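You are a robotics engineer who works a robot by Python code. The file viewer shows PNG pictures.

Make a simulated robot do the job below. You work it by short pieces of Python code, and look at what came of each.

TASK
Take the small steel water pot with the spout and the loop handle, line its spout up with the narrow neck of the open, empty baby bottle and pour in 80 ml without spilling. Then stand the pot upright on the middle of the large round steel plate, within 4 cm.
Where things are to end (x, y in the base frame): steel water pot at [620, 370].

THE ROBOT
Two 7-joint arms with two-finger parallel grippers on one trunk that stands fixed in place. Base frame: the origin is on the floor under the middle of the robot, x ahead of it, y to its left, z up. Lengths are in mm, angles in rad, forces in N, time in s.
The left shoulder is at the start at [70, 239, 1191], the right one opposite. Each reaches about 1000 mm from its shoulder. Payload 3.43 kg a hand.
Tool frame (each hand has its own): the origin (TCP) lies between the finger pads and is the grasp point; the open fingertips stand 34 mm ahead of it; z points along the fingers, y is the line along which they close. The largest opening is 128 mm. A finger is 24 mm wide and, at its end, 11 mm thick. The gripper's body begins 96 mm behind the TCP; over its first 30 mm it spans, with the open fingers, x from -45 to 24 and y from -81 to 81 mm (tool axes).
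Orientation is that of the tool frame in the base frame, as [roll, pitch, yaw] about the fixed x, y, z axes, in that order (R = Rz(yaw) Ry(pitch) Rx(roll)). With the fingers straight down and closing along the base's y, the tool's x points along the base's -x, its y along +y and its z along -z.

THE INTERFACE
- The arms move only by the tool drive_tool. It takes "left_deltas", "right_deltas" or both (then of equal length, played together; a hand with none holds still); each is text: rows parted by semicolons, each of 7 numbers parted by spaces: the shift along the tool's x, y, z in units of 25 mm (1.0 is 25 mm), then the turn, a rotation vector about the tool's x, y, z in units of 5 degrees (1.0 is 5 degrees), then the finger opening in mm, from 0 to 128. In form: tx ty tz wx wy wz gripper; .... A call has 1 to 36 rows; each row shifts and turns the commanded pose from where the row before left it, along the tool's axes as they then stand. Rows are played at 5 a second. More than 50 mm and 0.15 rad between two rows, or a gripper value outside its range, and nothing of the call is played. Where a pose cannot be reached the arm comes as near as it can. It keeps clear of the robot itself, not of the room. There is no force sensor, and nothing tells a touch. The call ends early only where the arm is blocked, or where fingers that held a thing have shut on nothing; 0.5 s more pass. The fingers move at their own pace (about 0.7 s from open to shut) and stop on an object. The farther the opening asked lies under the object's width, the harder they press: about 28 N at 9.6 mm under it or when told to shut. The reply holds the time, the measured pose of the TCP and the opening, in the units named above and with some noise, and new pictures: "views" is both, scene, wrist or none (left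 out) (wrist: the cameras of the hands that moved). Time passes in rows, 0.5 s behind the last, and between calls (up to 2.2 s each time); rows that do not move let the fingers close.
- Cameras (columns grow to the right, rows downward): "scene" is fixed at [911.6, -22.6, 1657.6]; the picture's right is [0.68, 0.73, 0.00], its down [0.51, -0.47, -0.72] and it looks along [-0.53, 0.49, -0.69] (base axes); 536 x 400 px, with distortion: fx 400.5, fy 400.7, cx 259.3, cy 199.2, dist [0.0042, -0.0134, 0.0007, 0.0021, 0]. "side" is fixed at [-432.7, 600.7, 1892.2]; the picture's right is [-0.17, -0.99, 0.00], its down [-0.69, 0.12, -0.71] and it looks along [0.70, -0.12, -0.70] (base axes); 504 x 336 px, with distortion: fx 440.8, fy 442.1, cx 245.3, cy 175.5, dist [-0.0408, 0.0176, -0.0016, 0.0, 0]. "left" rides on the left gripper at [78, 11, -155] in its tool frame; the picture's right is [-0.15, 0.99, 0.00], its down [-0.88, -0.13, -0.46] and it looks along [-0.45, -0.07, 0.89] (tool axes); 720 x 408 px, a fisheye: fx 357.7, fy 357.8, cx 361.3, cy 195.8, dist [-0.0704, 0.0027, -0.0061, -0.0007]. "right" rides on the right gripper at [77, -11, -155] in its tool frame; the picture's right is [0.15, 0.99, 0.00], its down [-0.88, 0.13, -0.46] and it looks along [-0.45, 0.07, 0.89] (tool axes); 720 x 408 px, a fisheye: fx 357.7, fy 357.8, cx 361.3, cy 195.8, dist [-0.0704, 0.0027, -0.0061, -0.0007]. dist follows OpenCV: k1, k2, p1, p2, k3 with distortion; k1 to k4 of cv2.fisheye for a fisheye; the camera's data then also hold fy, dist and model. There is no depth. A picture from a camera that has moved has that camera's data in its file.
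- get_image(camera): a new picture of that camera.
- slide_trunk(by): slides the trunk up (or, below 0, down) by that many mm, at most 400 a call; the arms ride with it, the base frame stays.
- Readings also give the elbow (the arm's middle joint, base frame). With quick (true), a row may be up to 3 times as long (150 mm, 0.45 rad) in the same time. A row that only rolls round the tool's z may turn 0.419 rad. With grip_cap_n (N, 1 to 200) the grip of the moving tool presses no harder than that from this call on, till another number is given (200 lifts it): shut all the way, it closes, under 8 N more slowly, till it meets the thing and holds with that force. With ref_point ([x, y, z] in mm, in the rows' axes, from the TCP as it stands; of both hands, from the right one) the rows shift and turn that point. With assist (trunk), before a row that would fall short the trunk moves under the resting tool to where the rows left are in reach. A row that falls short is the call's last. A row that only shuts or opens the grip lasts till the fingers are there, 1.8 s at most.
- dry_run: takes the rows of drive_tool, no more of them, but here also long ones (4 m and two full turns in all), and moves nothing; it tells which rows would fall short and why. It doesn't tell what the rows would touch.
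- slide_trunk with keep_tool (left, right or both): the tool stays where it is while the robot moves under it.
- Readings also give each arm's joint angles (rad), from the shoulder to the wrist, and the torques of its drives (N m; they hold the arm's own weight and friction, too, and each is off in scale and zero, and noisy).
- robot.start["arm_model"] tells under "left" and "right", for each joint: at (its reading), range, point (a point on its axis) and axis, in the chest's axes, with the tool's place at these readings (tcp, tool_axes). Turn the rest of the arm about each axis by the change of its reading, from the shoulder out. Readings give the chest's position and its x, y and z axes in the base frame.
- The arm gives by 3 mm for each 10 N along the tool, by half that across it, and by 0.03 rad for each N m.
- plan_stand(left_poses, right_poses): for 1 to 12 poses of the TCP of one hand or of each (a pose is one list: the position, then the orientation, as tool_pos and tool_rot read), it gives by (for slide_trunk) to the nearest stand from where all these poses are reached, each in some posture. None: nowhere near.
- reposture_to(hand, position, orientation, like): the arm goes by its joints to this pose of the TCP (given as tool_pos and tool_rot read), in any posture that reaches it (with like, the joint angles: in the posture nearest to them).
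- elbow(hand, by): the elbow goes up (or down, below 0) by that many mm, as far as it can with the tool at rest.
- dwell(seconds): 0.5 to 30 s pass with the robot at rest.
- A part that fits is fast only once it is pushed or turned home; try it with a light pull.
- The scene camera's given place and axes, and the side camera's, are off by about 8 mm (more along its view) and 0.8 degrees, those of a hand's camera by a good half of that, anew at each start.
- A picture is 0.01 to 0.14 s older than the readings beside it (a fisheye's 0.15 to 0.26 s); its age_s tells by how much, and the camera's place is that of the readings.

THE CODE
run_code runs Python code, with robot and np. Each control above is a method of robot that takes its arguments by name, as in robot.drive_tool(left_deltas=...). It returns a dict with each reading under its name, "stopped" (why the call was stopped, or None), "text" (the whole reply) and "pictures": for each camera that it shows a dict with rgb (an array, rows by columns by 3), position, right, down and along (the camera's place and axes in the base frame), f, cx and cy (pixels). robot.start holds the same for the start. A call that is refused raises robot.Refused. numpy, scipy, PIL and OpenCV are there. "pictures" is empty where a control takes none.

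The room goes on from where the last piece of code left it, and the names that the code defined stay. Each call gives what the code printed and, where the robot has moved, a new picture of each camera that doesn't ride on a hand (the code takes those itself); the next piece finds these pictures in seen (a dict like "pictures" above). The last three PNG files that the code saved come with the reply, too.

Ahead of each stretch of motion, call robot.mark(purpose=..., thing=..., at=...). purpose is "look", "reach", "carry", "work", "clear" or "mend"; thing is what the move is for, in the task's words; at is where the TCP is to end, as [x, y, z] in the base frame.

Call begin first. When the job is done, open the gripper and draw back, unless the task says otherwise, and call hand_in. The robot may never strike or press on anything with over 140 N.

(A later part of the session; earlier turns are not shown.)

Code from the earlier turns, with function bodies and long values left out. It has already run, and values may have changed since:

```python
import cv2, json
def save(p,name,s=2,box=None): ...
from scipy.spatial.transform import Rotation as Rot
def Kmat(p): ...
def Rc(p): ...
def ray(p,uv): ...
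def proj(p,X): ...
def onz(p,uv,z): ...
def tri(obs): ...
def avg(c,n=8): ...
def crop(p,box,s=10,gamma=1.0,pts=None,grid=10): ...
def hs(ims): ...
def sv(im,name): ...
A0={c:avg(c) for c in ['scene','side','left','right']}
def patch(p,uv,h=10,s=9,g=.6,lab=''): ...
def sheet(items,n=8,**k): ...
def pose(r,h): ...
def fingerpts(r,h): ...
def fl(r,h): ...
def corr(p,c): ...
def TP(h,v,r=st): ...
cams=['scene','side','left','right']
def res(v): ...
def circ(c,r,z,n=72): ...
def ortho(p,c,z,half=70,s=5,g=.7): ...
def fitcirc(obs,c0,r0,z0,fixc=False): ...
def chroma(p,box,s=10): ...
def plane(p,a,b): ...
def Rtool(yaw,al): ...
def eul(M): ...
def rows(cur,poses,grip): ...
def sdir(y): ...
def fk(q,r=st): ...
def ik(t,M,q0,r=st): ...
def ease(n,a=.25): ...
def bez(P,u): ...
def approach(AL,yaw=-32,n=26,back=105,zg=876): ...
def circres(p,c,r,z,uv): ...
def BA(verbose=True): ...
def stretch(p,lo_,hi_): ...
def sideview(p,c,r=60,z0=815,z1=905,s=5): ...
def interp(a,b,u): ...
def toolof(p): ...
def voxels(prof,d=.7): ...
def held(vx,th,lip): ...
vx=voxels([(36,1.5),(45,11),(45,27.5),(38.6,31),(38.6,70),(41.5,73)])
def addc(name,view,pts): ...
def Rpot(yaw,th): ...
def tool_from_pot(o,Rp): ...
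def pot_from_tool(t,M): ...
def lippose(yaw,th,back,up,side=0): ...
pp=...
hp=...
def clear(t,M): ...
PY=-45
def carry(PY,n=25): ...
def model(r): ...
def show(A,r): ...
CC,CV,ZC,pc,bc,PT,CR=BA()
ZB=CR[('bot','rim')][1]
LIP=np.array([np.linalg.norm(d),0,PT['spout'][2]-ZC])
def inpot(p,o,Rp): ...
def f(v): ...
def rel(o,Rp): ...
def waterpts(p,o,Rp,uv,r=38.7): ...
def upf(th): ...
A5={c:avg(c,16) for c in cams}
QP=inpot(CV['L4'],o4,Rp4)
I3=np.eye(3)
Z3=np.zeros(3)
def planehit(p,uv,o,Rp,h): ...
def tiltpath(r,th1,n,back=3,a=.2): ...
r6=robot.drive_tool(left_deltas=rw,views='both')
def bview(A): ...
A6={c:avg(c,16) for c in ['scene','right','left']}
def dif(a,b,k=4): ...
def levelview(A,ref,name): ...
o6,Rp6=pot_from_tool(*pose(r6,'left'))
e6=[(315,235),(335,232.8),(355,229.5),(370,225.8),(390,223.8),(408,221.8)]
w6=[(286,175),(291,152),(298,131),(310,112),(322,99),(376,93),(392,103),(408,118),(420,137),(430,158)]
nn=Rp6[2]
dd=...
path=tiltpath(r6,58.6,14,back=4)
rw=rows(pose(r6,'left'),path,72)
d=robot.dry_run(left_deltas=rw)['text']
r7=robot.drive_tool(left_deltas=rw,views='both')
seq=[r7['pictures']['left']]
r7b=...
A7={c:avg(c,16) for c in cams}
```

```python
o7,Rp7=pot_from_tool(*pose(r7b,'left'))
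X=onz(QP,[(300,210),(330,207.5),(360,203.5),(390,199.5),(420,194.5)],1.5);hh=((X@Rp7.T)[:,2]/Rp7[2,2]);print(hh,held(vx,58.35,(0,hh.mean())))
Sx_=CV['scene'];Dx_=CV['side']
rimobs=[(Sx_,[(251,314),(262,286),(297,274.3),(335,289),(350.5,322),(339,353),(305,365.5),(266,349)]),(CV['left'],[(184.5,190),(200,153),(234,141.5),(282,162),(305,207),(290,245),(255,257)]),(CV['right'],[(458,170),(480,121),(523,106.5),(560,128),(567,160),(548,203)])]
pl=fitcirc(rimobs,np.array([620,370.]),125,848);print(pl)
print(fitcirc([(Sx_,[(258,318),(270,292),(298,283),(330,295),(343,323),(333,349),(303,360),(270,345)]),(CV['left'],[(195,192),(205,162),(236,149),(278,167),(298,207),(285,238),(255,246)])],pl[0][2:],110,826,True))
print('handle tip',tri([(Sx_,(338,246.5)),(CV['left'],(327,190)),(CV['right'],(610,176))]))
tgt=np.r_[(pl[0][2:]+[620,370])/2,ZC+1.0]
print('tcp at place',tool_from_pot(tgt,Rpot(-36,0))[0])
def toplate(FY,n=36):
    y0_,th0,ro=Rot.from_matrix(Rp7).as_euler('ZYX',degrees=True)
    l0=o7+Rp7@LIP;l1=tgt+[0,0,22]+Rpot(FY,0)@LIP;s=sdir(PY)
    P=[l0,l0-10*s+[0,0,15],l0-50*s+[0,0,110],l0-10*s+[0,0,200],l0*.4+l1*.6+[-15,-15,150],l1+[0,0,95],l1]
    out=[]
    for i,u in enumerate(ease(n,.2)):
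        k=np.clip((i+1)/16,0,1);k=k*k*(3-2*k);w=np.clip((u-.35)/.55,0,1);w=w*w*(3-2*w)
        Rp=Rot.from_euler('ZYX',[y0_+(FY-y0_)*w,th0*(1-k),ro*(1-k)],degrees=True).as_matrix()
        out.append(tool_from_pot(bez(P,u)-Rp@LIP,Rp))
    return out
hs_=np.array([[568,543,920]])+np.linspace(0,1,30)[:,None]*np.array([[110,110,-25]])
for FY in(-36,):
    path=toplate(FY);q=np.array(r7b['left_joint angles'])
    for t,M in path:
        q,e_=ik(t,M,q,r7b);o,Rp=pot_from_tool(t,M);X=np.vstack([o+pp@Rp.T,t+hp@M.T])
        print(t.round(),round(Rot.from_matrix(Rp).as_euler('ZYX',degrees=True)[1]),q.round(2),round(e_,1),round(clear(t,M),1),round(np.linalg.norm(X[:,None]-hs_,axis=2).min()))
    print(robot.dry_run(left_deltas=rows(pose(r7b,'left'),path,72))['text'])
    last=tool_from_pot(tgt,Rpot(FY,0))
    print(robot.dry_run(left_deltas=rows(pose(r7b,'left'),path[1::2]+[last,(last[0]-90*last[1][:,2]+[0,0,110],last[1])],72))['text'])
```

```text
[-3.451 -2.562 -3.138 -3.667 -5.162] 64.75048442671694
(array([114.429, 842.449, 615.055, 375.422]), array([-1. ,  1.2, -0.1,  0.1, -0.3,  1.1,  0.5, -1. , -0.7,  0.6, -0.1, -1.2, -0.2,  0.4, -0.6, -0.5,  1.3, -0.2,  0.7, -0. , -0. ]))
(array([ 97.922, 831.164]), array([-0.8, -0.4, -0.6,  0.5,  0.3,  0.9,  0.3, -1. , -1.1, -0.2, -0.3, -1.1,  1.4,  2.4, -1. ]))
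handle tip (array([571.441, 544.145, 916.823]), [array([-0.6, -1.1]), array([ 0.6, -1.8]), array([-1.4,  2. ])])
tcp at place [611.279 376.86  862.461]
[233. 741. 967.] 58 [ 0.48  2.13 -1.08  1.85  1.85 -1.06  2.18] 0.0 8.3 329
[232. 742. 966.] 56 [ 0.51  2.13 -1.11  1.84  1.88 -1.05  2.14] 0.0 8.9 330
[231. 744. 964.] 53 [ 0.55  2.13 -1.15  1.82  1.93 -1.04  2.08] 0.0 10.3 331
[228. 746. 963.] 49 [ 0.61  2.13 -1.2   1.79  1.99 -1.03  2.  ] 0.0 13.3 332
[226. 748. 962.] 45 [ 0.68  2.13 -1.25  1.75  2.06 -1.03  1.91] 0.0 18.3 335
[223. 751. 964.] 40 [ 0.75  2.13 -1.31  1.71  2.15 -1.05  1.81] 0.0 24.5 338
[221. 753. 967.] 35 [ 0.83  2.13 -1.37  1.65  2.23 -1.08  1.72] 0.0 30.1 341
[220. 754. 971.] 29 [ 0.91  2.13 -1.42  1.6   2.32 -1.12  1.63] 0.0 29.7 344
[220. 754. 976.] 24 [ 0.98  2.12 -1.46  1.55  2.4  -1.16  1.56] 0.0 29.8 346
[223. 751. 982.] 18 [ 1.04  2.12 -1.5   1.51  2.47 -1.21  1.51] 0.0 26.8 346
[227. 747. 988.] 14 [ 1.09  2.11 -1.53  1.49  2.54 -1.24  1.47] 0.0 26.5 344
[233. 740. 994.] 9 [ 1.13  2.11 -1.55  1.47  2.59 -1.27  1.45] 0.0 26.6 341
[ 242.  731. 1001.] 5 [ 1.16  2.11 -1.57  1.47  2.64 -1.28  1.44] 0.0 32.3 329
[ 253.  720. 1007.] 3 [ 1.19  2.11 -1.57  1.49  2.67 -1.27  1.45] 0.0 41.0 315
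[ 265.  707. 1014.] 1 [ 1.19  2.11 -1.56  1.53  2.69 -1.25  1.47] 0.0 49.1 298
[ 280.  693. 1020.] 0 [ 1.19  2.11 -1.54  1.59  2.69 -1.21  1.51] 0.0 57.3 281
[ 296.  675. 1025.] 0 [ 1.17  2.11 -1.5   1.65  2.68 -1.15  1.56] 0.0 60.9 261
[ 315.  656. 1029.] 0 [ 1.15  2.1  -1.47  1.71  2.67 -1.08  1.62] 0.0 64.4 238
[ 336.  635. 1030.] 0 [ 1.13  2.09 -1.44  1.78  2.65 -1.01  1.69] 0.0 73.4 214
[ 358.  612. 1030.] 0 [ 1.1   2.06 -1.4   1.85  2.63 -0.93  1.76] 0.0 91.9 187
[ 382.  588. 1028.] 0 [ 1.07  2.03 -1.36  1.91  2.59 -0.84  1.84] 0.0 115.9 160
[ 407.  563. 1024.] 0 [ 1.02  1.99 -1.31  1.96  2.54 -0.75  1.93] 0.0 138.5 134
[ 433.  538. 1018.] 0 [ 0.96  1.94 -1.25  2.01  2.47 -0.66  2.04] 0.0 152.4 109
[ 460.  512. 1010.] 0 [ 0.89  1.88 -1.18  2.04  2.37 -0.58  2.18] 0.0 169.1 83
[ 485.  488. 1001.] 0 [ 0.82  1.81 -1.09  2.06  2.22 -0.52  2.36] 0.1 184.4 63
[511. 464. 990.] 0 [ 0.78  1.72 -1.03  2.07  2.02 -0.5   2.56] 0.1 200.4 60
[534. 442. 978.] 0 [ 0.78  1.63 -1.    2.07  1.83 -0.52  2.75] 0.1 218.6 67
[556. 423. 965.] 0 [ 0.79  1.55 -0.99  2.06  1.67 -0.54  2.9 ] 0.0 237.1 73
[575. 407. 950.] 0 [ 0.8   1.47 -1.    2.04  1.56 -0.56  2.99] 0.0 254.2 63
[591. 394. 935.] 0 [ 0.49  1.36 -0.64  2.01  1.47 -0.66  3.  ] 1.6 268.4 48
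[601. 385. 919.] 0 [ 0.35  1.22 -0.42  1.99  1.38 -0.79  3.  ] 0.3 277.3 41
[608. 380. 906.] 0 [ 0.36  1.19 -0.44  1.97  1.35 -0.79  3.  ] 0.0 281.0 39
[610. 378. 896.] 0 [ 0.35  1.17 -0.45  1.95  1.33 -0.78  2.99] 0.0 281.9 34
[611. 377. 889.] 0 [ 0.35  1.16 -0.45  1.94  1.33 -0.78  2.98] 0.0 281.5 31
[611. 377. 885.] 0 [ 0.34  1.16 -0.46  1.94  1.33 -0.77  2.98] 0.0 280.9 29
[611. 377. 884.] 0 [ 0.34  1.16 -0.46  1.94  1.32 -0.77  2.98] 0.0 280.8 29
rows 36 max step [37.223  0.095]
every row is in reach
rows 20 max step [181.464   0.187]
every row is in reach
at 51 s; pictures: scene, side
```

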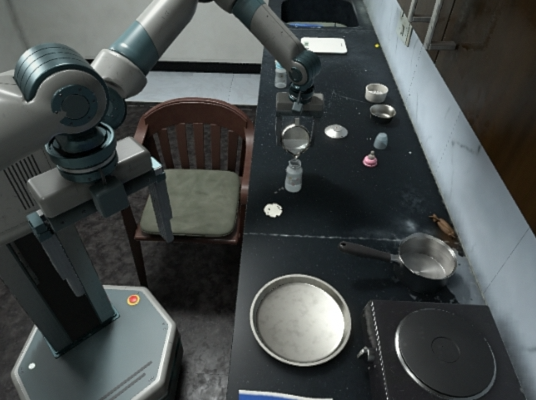

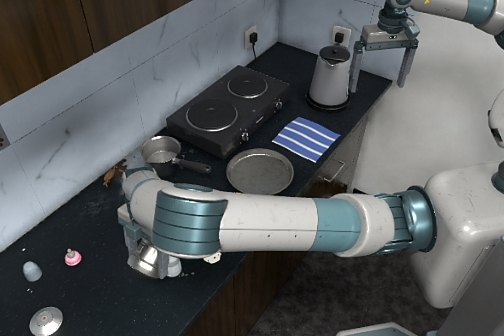

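```python
FY=-43
tgt=np.array([615,368,ZC+1.0])
path=toplate(FY);q=np.array(r7b['left_joint angles'])
for i,(t,M) in enumerate(path):
    q,e_=ik(t,M,q,r7b);o,Rp=pot_from_tool(t,M);X=np.vstack([o+pp@Rp.T,t+hp@M.T])
    if i>22:print(t.round(),q.round(2),fk(q,r7b)[2][3].round(),round(np.linalg.norm(X[:,None]-hs_,axis=2).min()))
rw=rows(pose(r7b,'left'),path,72)
d=robot.dry_run(left_deltas=rw);print(d);assert 'every row' in d['text'] and min(clear(*p) for p in path[5:])>20
robot.mark(purpose='carry',thing='steel water pot',at=tool_from_pot(tgt,Rpot(FY,0))[0].tolist())
r8=robot.drive_tool(left_deltas=rw,views='wrist');print(r8['text'])
o8,Rp8=pot_from_tool(*pose(r8,'left'));print(o8,Rot.from_matrix(Rp8).as_euler('ZYX',degrees=True))
A8={c:avg(c,2) for c in cams}
sv(crop(A8['left'],(0,0,720,408),2,.8,grid=20),'a.png')
sv(crop(A8['right'],(440,70,680,260),5,.7,grid=20),'b.png')
sv(crop(A8['scene'],(230,150,400,380),5,.7,grid=20),'c.png')
```

```text
[ 459.  510. 1010.] [ 0.96  1.85 -1.21  2.    2.39 -0.68  2.1 ] [   5.  660. 1251.] 82
[ 485.  486. 1001.] [ 0.93  1.77 -1.16  2.01  2.28 -0.63  2.23] [  32.  666. 1236.] 65
[510. 462. 990.] [ 0.91  1.69 -1.12  2.02  2.14 -0.61  2.38] [  61.  669. 1217.] 65
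[533. 440. 978.] [ 0.91  1.61 -1.11  2.01  2.01 -0.6   2.51] [  89.  669. 1195.] 71
[555. 420. 965.] [ 0.92  1.53 -1.11  2.    1.89 -0.6   2.61] [ 115.  667. 1175.] 77
[574. 403. 950.] [ 0.92  1.46 -1.12  1.98  1.8  -0.59  2.69] [ 138.  663. 1157.] 58
[589. 390. 935.] [ 0.92  1.41 -1.13  1.95  1.73 -0.59  2.74] [ 157.  658. 1143.] 46
[599. 381. 919.] [ 0.92  1.36 -1.15  1.93  1.69 -0.57  2.76] [ 171.  653. 1131.] 43
[606. 376. 906.] [ 0.91  1.34 -1.16  1.91  1.67 -0.56  2.76] [ 179.  650. 1123.] 38
[608. 374. 896.] [ 0.9   1.32 -1.17  1.89  1.66 -0.54  2.76] [ 183.  648. 1118.] 32
[609. 373. 889.] [ 0.89  1.32 -1.17  1.89  1.65 -0.53  2.75] [ 185.  647. 1115.] 28
[609. 373. 885.] [ 0.88  1.31 -1.17  1.88  1.65 -0.53  2.75] [ 185.  646. 1113.] 27
[609. 373. 884.] [ 0.88  1.31 -1.17  1.88  1.65 -0.53  2.75] [ 185.  646. 1113.] 27
rows 36 max step [37.281  0.095]
{'stopped': None, 'text': 'every row is in reach', 'every row is in reach': '', 'pictures': {}}
clock: 58.7
left_tool_pos: [609.8, 372.5, 880.7]
left_tool_rot: [3.107, -0.87, -0.731]
left_gripper_width: 91.5
left_joint angles: [0.972, 1.323, -1.292, 1.892, 1.656, -0.492, 2.754]
left_joint torques: [20.83, 10.01, 8.49, 3.11, 0.1, 0.88, 0.57]
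left_elbow: [186.4, 647.9, 1124.6]
right_tool_pos: [517.8, 77.3, 1239.5]
right_tool_rot: [-3.14, -0.002, 3.141]
right_gripper_width: 127.7
right_joint angles: [2.035, 0.093, -1.414, 1.478, -1.119, 1.792, -1.665]
right_joint torques: [22.91, 3.61, 6.91, -4.26, 0.38, 0.31, 0.07]
right_elbow: [451.0, -247.9, 1389.6]
left joints allow a turn about the tool's z of: [5.76, -0.175]
trunk travel left (down, up): [-671.0, 269.0]
chest position: [4.7, 2.8, 1193.3]
chest axes: [[1.0, 0.0, -0.0038], [0.0, 1.0, -0.0022], [0.0038, 0.0022, 1.0]]
[615.394 367.622 843.387] [-43.185   0.118  -0.068]
at 59 s; pictures: scene, side, a.png, b.png, c.png
```

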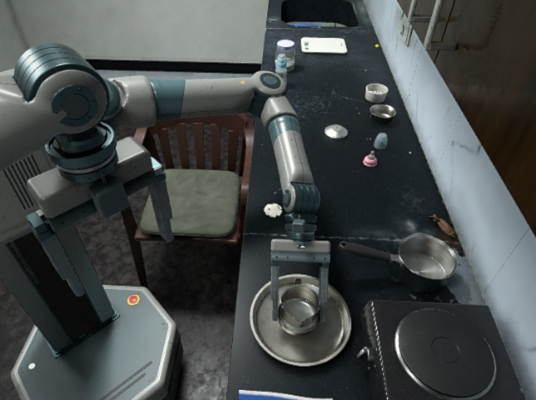

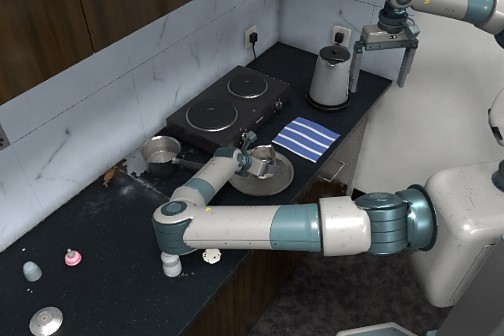

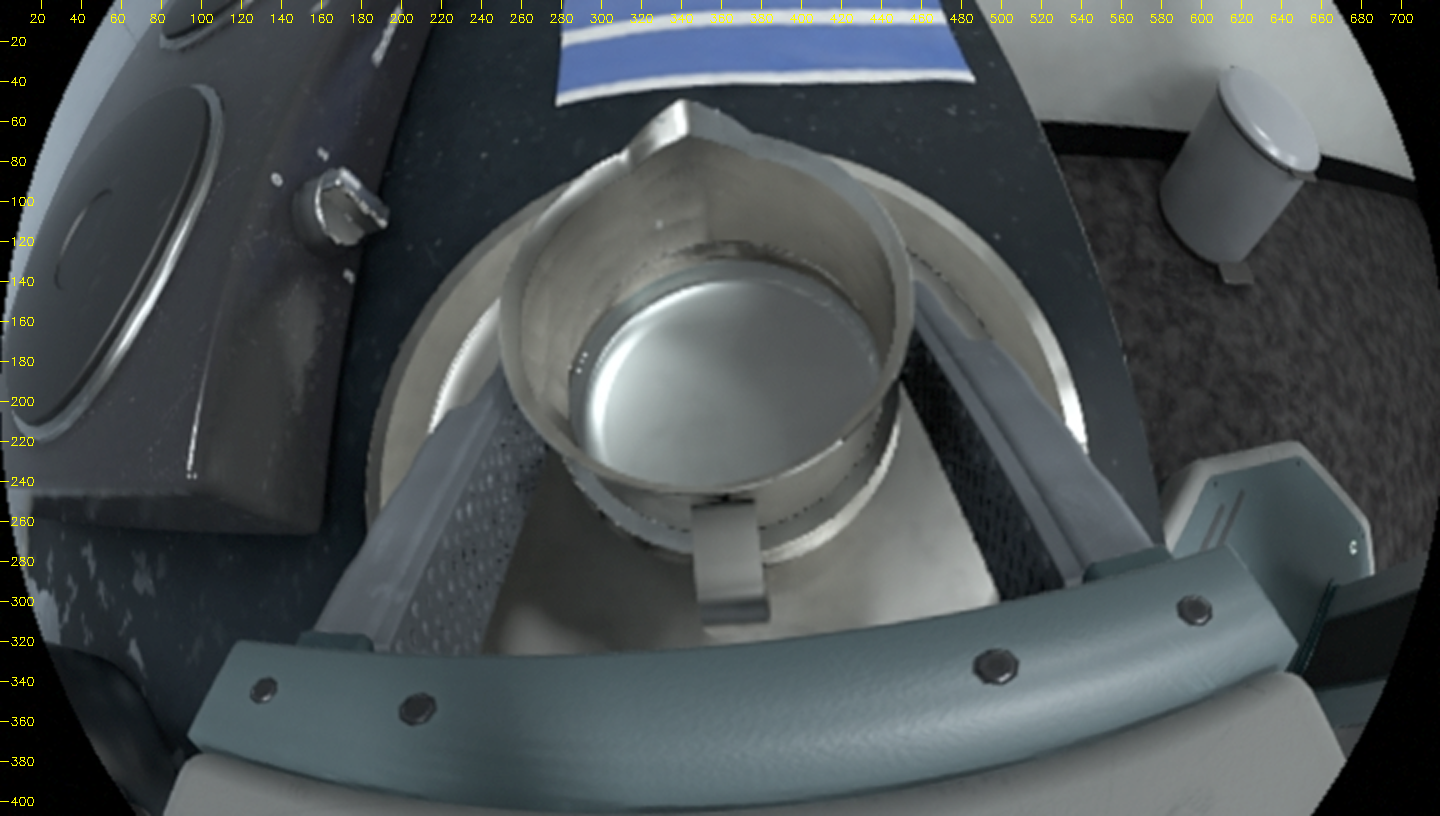

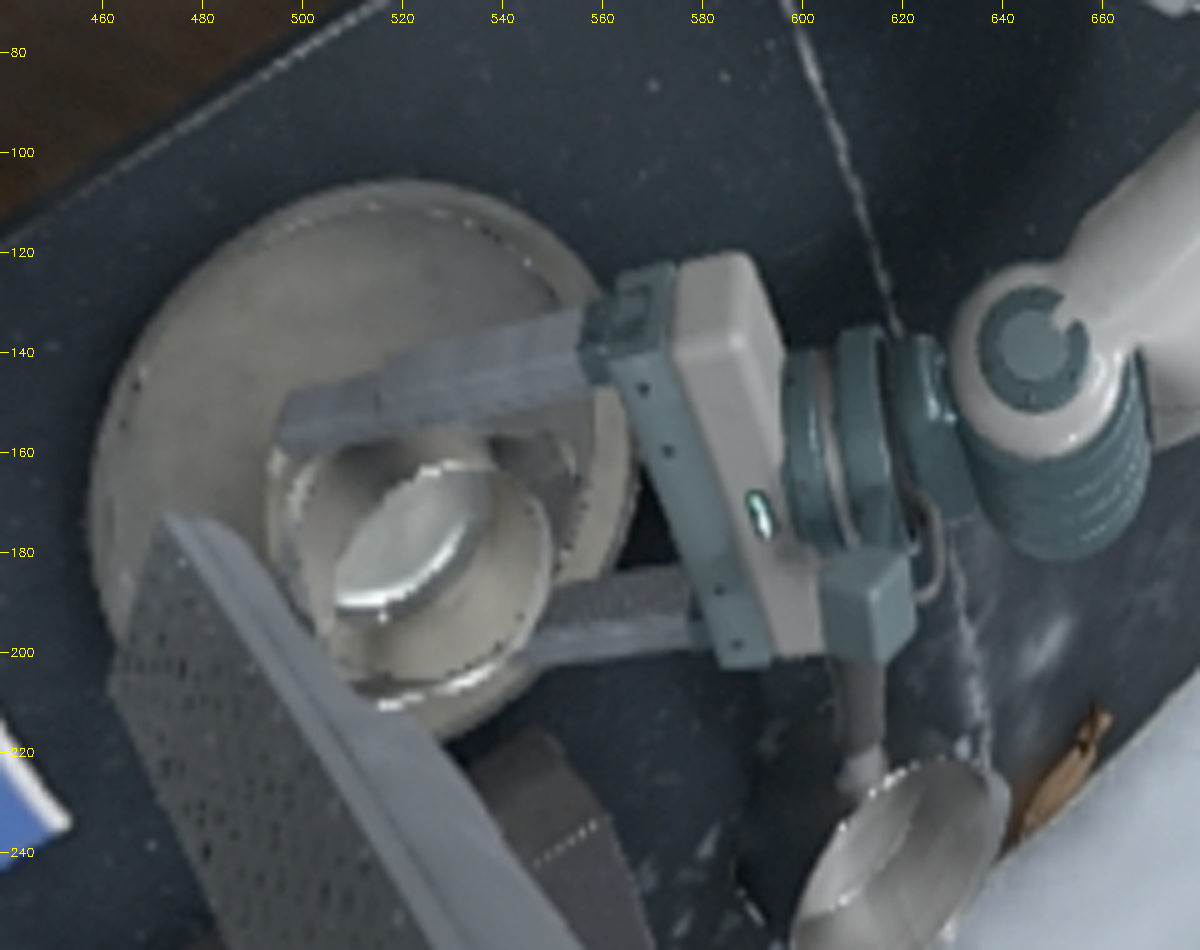

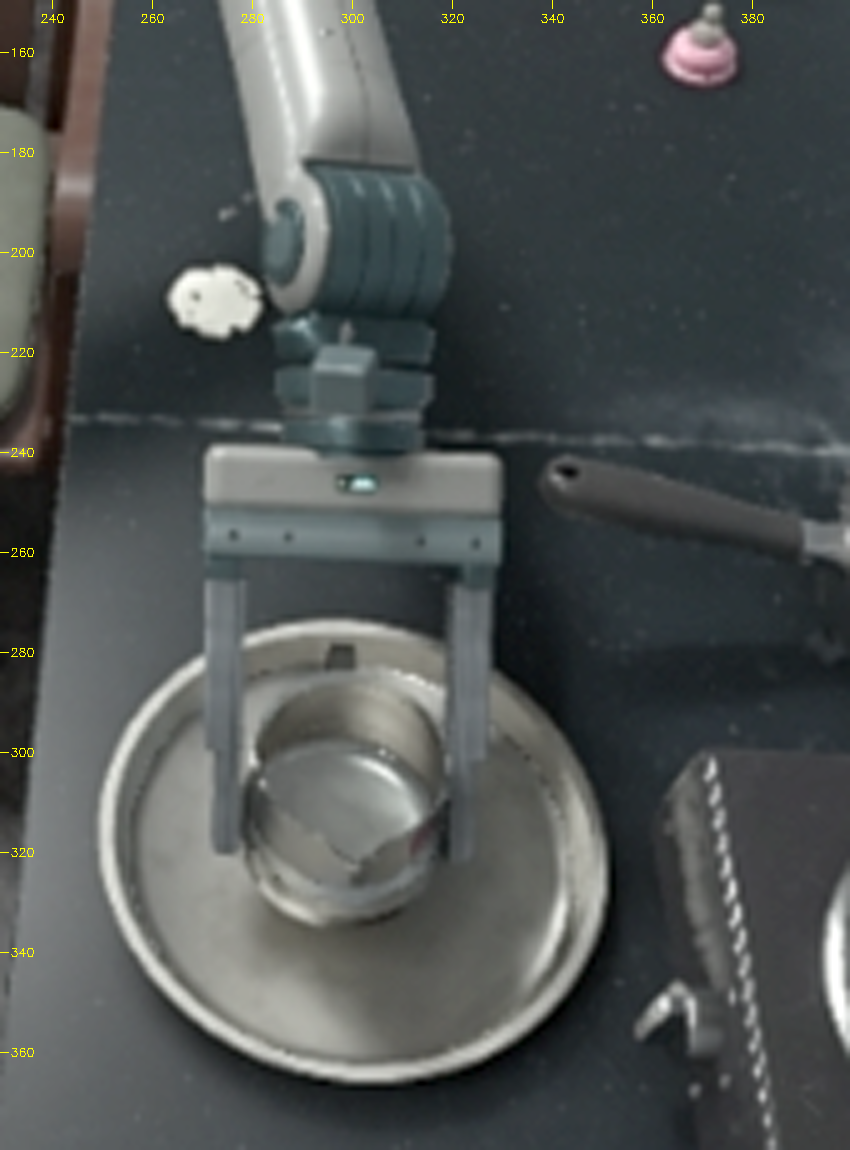

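```python
cur=pose(r8,'left');end=(np.array([610.3,372.7,859.7]),cur[1])
path=[interp(cur,end,u) for u in (.1,.32,.56,.74,.86,.95,1)]
r9=robot.drive_tool(left_deltas=rows(cur,path,72),views='wrist');print(r9['text'])
A9={c:avg(c,2) for c in cams}
sv(hs([crop(A8['left'],(230,30,480,325),3,.8,grid=20),crop(A9['left'],(230,30,480,325),3,.8,grid=20)]),'a.png')
sv(hs([crop(A9['scene'],(240,230,370,380),5,.7,grid=20),crop(A9['side'],(220,125,310,205),9,.8,grid=20)]),'c.png')
```

```text
rows 7 max step [5.042 0.   ]
clock: 60.4
left_tool_pos: [608.4, 372.0, 864.1]
left_tool_rot: [3.12, -0.872, -0.741]
left_gripper_width: 91.5
left_joint angles: [0.939, 1.311, -1.299, 1.874, 1.649, -0.454, 2.73]
left_joint torques: [15.05, 9.66, 5.21, 1.25, 0.26, -0.18, 0.66]
left_elbow: [190.3, 645.8, 1119.9]
right_tool_pos: [515.2, 75.7, 1239.8]
right_tool_rot: [-3.14, -0.002, 3.141]
right_gripper_width: 127.7
right_joint angles: [2.033, 0.093, -1.414, 1.478, -1.121, 1.792, -1.667]
right_joint torques: [22.92, 3.55, 6.67, -4.37, 0.31, 0.29, 0.01]
right_elbow: [451.0, -247.9, 1389.6]
left joints allow a turn about the tool's z of: [5.76, -0.175]
trunk travel left (down, up): [-671.0, 269.0]
chest position: [3.6, 0.6, 1193.5]
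chest axes: [[1.0, 0.0001, -0.0028], [-0.0001, 1.0, -0.0017], [0.0028, 0.0017, 1.0]]
at 61 s; pictures: scene, side, a.png, c.png
```

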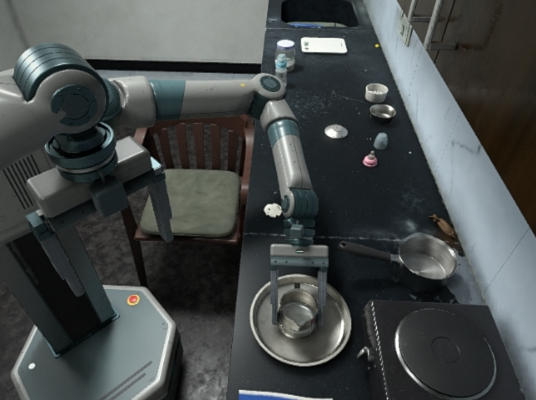

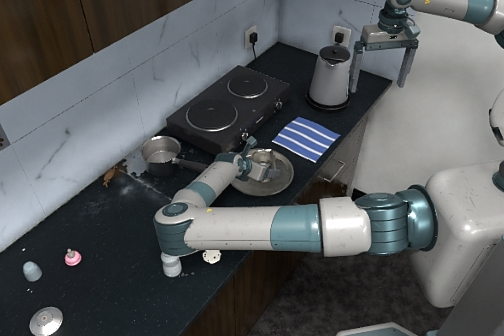

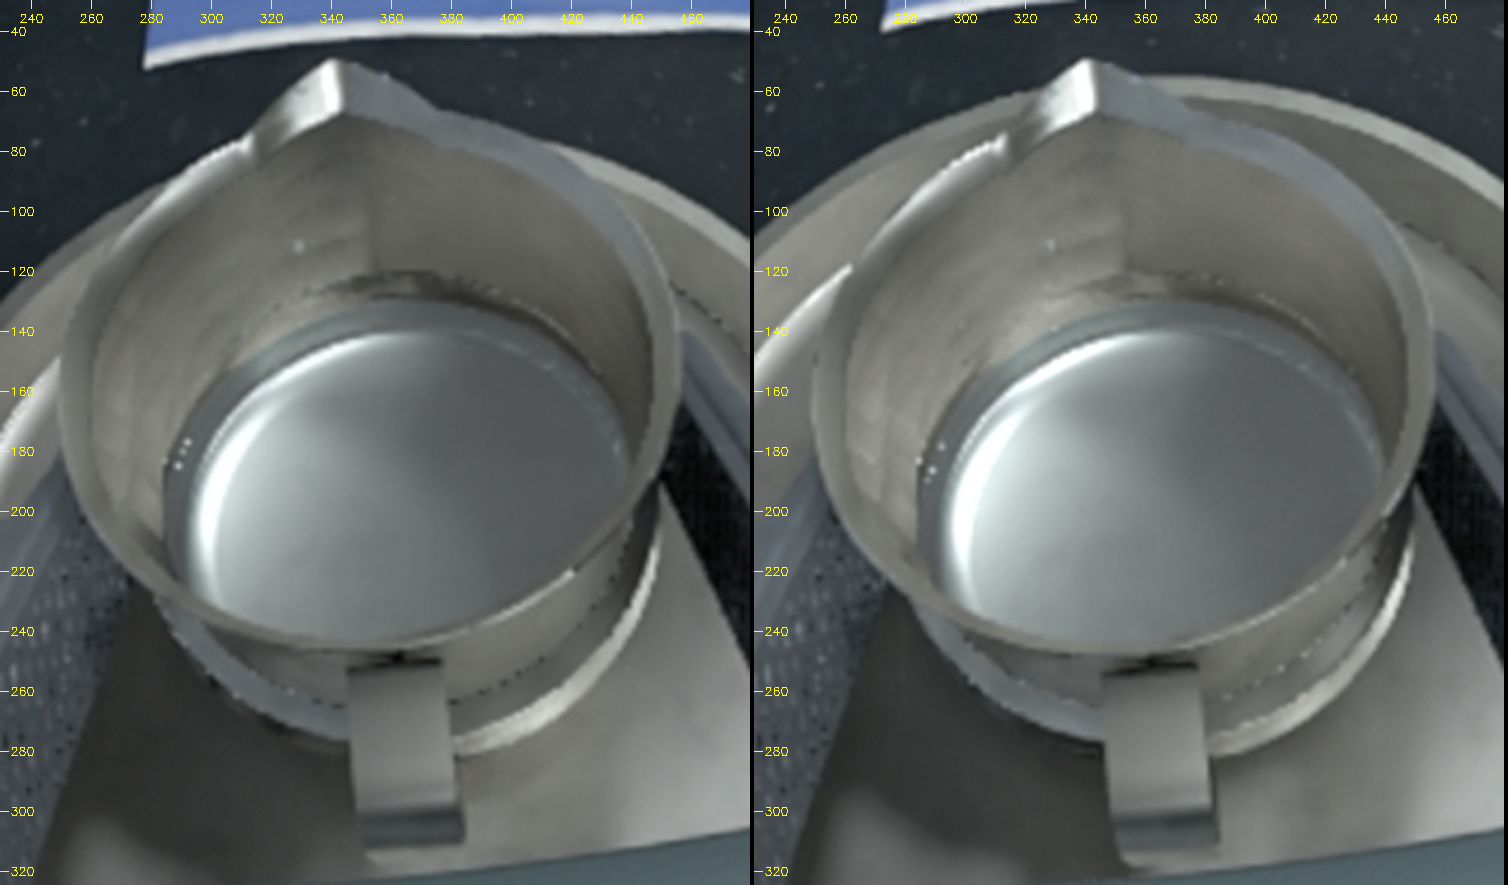

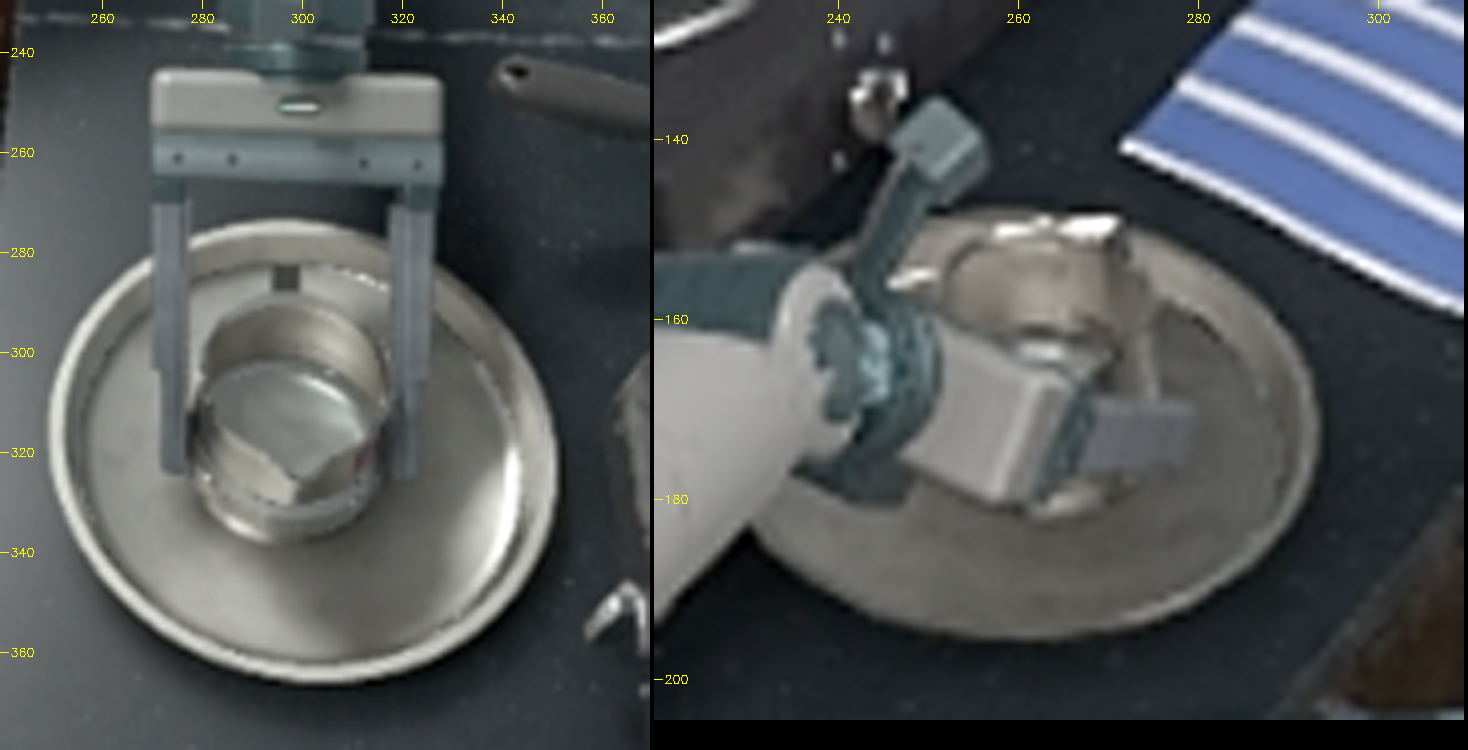

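```python
cur=pose(r9,'left');t,M=cur;s=sdir(FY)
a=t+[0,0,4];end=t-60*s+[0,0,170]-15*sdir(FY+90)
path=[(t+[0,0,z],M) for z in(2,3,4,4)]+[(bez([a,a+[0,0,60]-10*s,a+[0,0,120]-30*s,end],u),M) for u in ease(11,.4)]
rw=rows(cur,path,[90,99,109,116]+[116]*6+[119,122,125,128,128])
d=robot.dry_run(left_deltas=rw)['text'];print(d);assert 'every row' in d
robot.mark(purpose='clear',thing='steel water pot',at=end.tolist())
r10=robot.drive_tool(left_deltas=rw,views='wrist');print(r10['text'])
A10={c:avg(c,4) for c in cams}
m=np.vstack([circ((614,367),42,828+73.2,36),circ(bc,16,ZB,18)])
sv(crop(A10['left'],(0,0,720,408),2,.8,proj(corr(A10['left'],CC['left']),m[:36]),grid=20),'a.png')
sv(hs([crop(A0['right'],(440,20,700,280),3,.7,grid=20),crop(A10['right'],(440,20,700,280),3,.7,proj(corr(A10['right'],CC['right']),m),grid=20)]),'b.png')
sv(hs([crop(A10['scene'],(240,230,370,380),5,.7,proj(CV['scene'],m),grid=20),crop(A10['side'],(145,230,205,295),11,.9)]),'c.png')
```

```text
rows 15 max step [25.638  0.   ]
every row is in reach
clock: 64.0
left_tool_pos: [555.6, 402.6, 1030.5]
left_tool_rot: [3.107, -0.865, -0.726]
left_gripper_width: 127.7
left_joint angles: [1.103, 1.536, -1.11, 2.068, 1.824, -0.742, 2.808]
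left_joint torques: [14.65, 8.64, 8.33, -0.81, 0.29, 0.53, 0.45]
left_elbow: [114.9, 665.9, 1185.1]
right_tool_pos: [517.5, 76.6, 1239.0]
right_tool_rot: [-3.14, -0.002, 3.141]
right_gripper_width: 127.7
right_joint angles: [2.033, 0.093, -1.414, 1.477, -1.121, 1.794, -1.667]
right_joint torques: [23.34, 4.02, 6.94, -4.18, 0.37, 0.28, 0.11]
right_elbow: [451.0, -247.9, 1389.6]
left joints allow a turn about the tool's z of: [5.76, -0.175]
trunk travel left (down, up): [-671.0, 269.0]
chest position: [4.3, 2.3, 1192.6]
chest axes: [[1.0, 0.0, -0.0033], [0.0, 1.0, -0.0022], [0.0033, 0.0022, 1.0]]
at 64 s; pictures: scene, side, a.png, b.png, c.png
```

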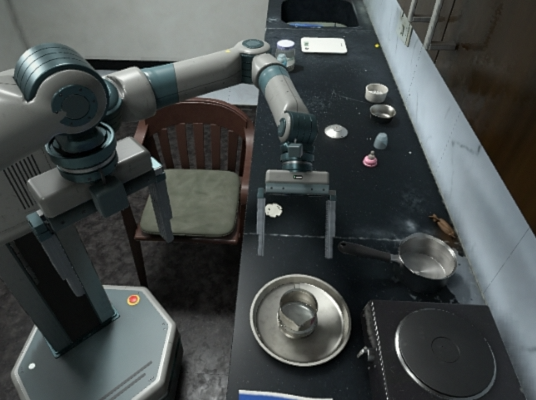

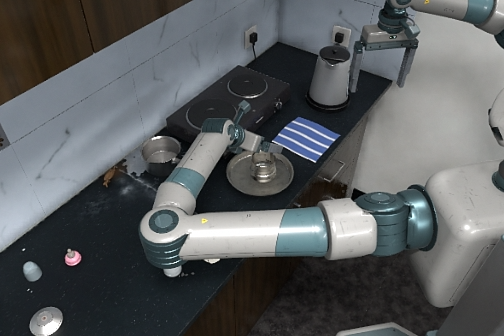

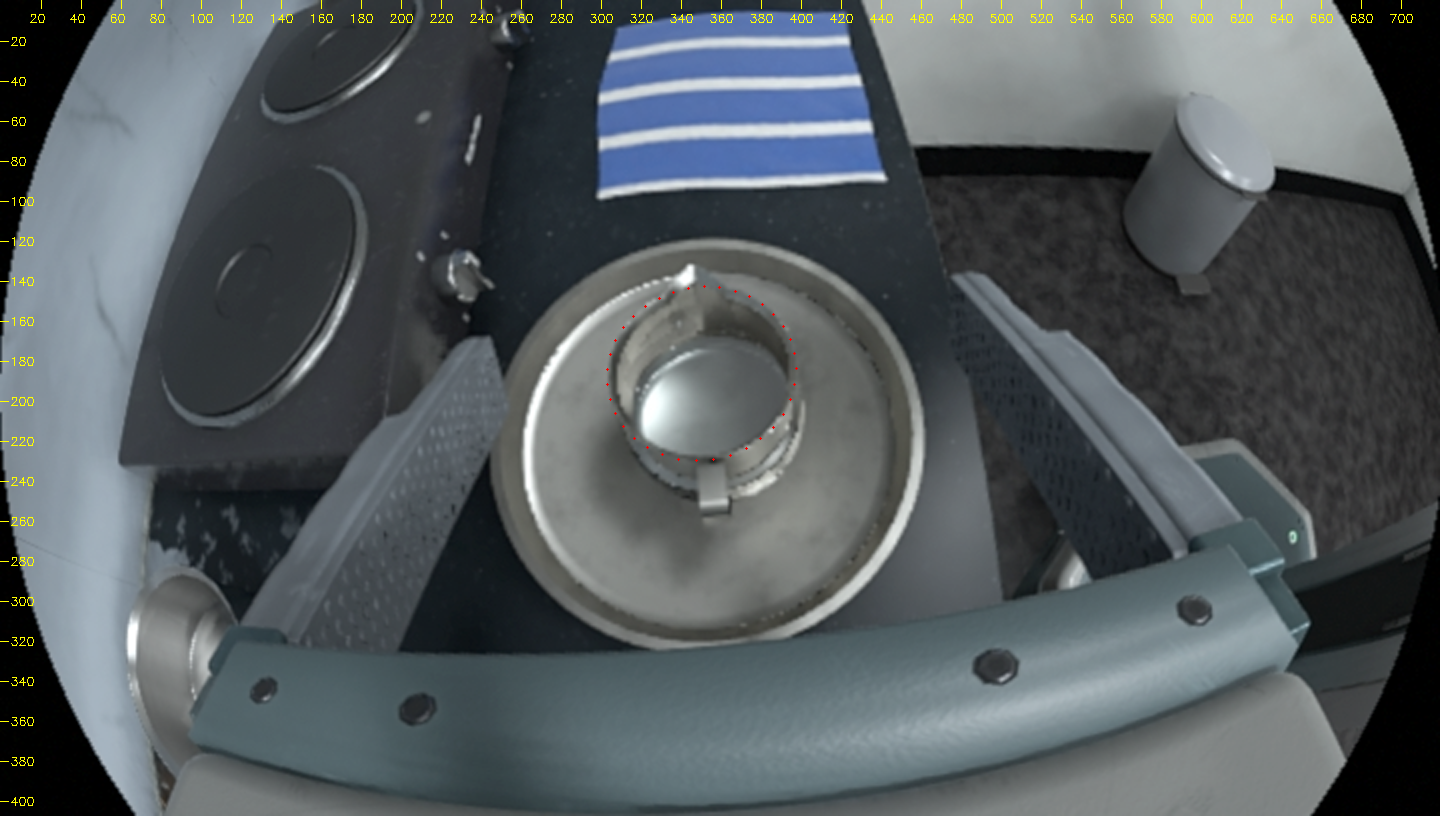

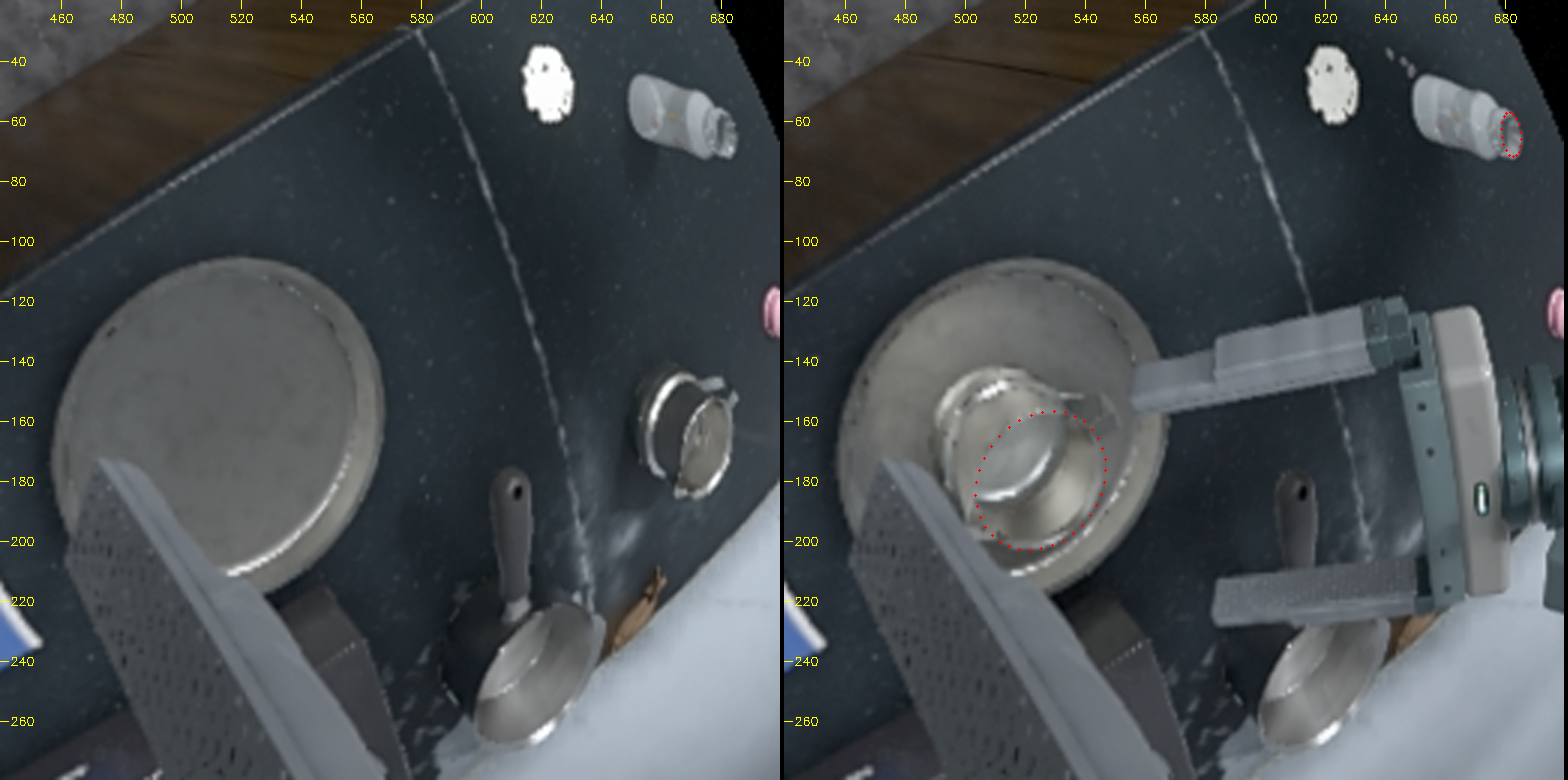

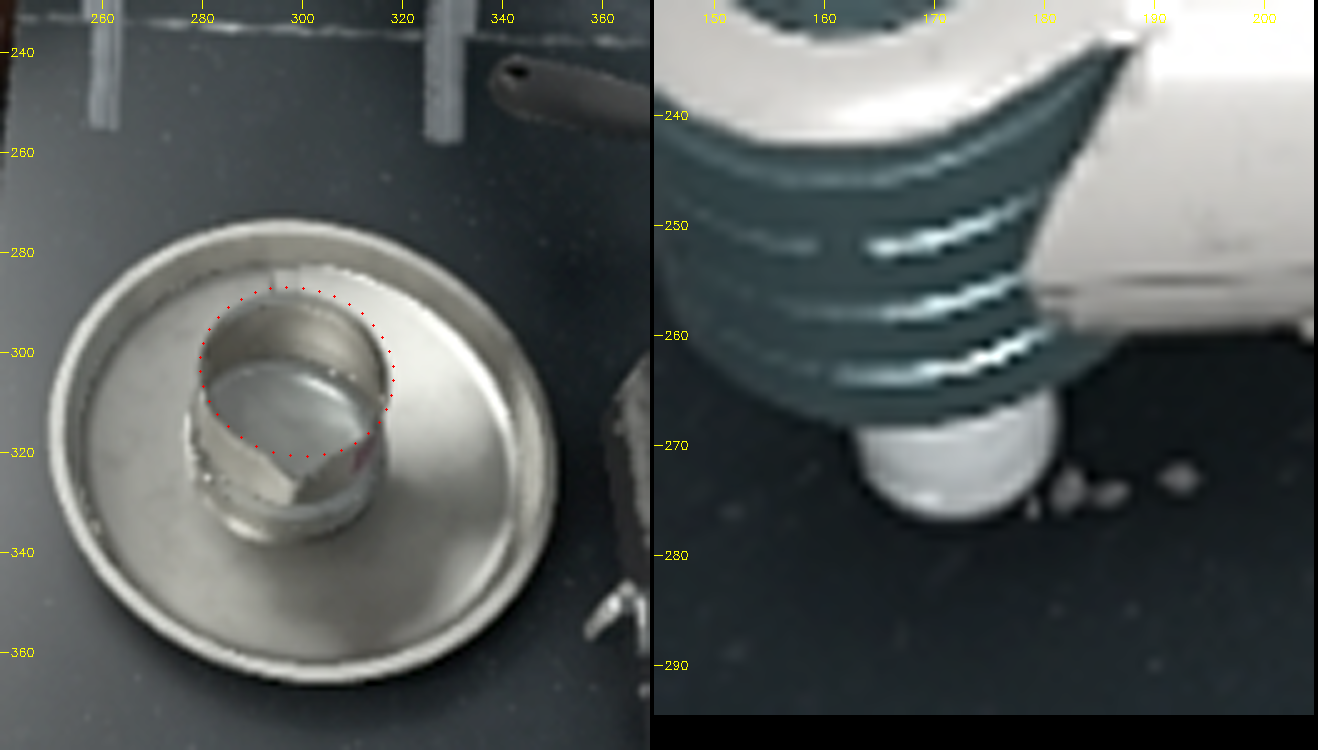

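Request:
hand_in()

```text
Handed in.
```

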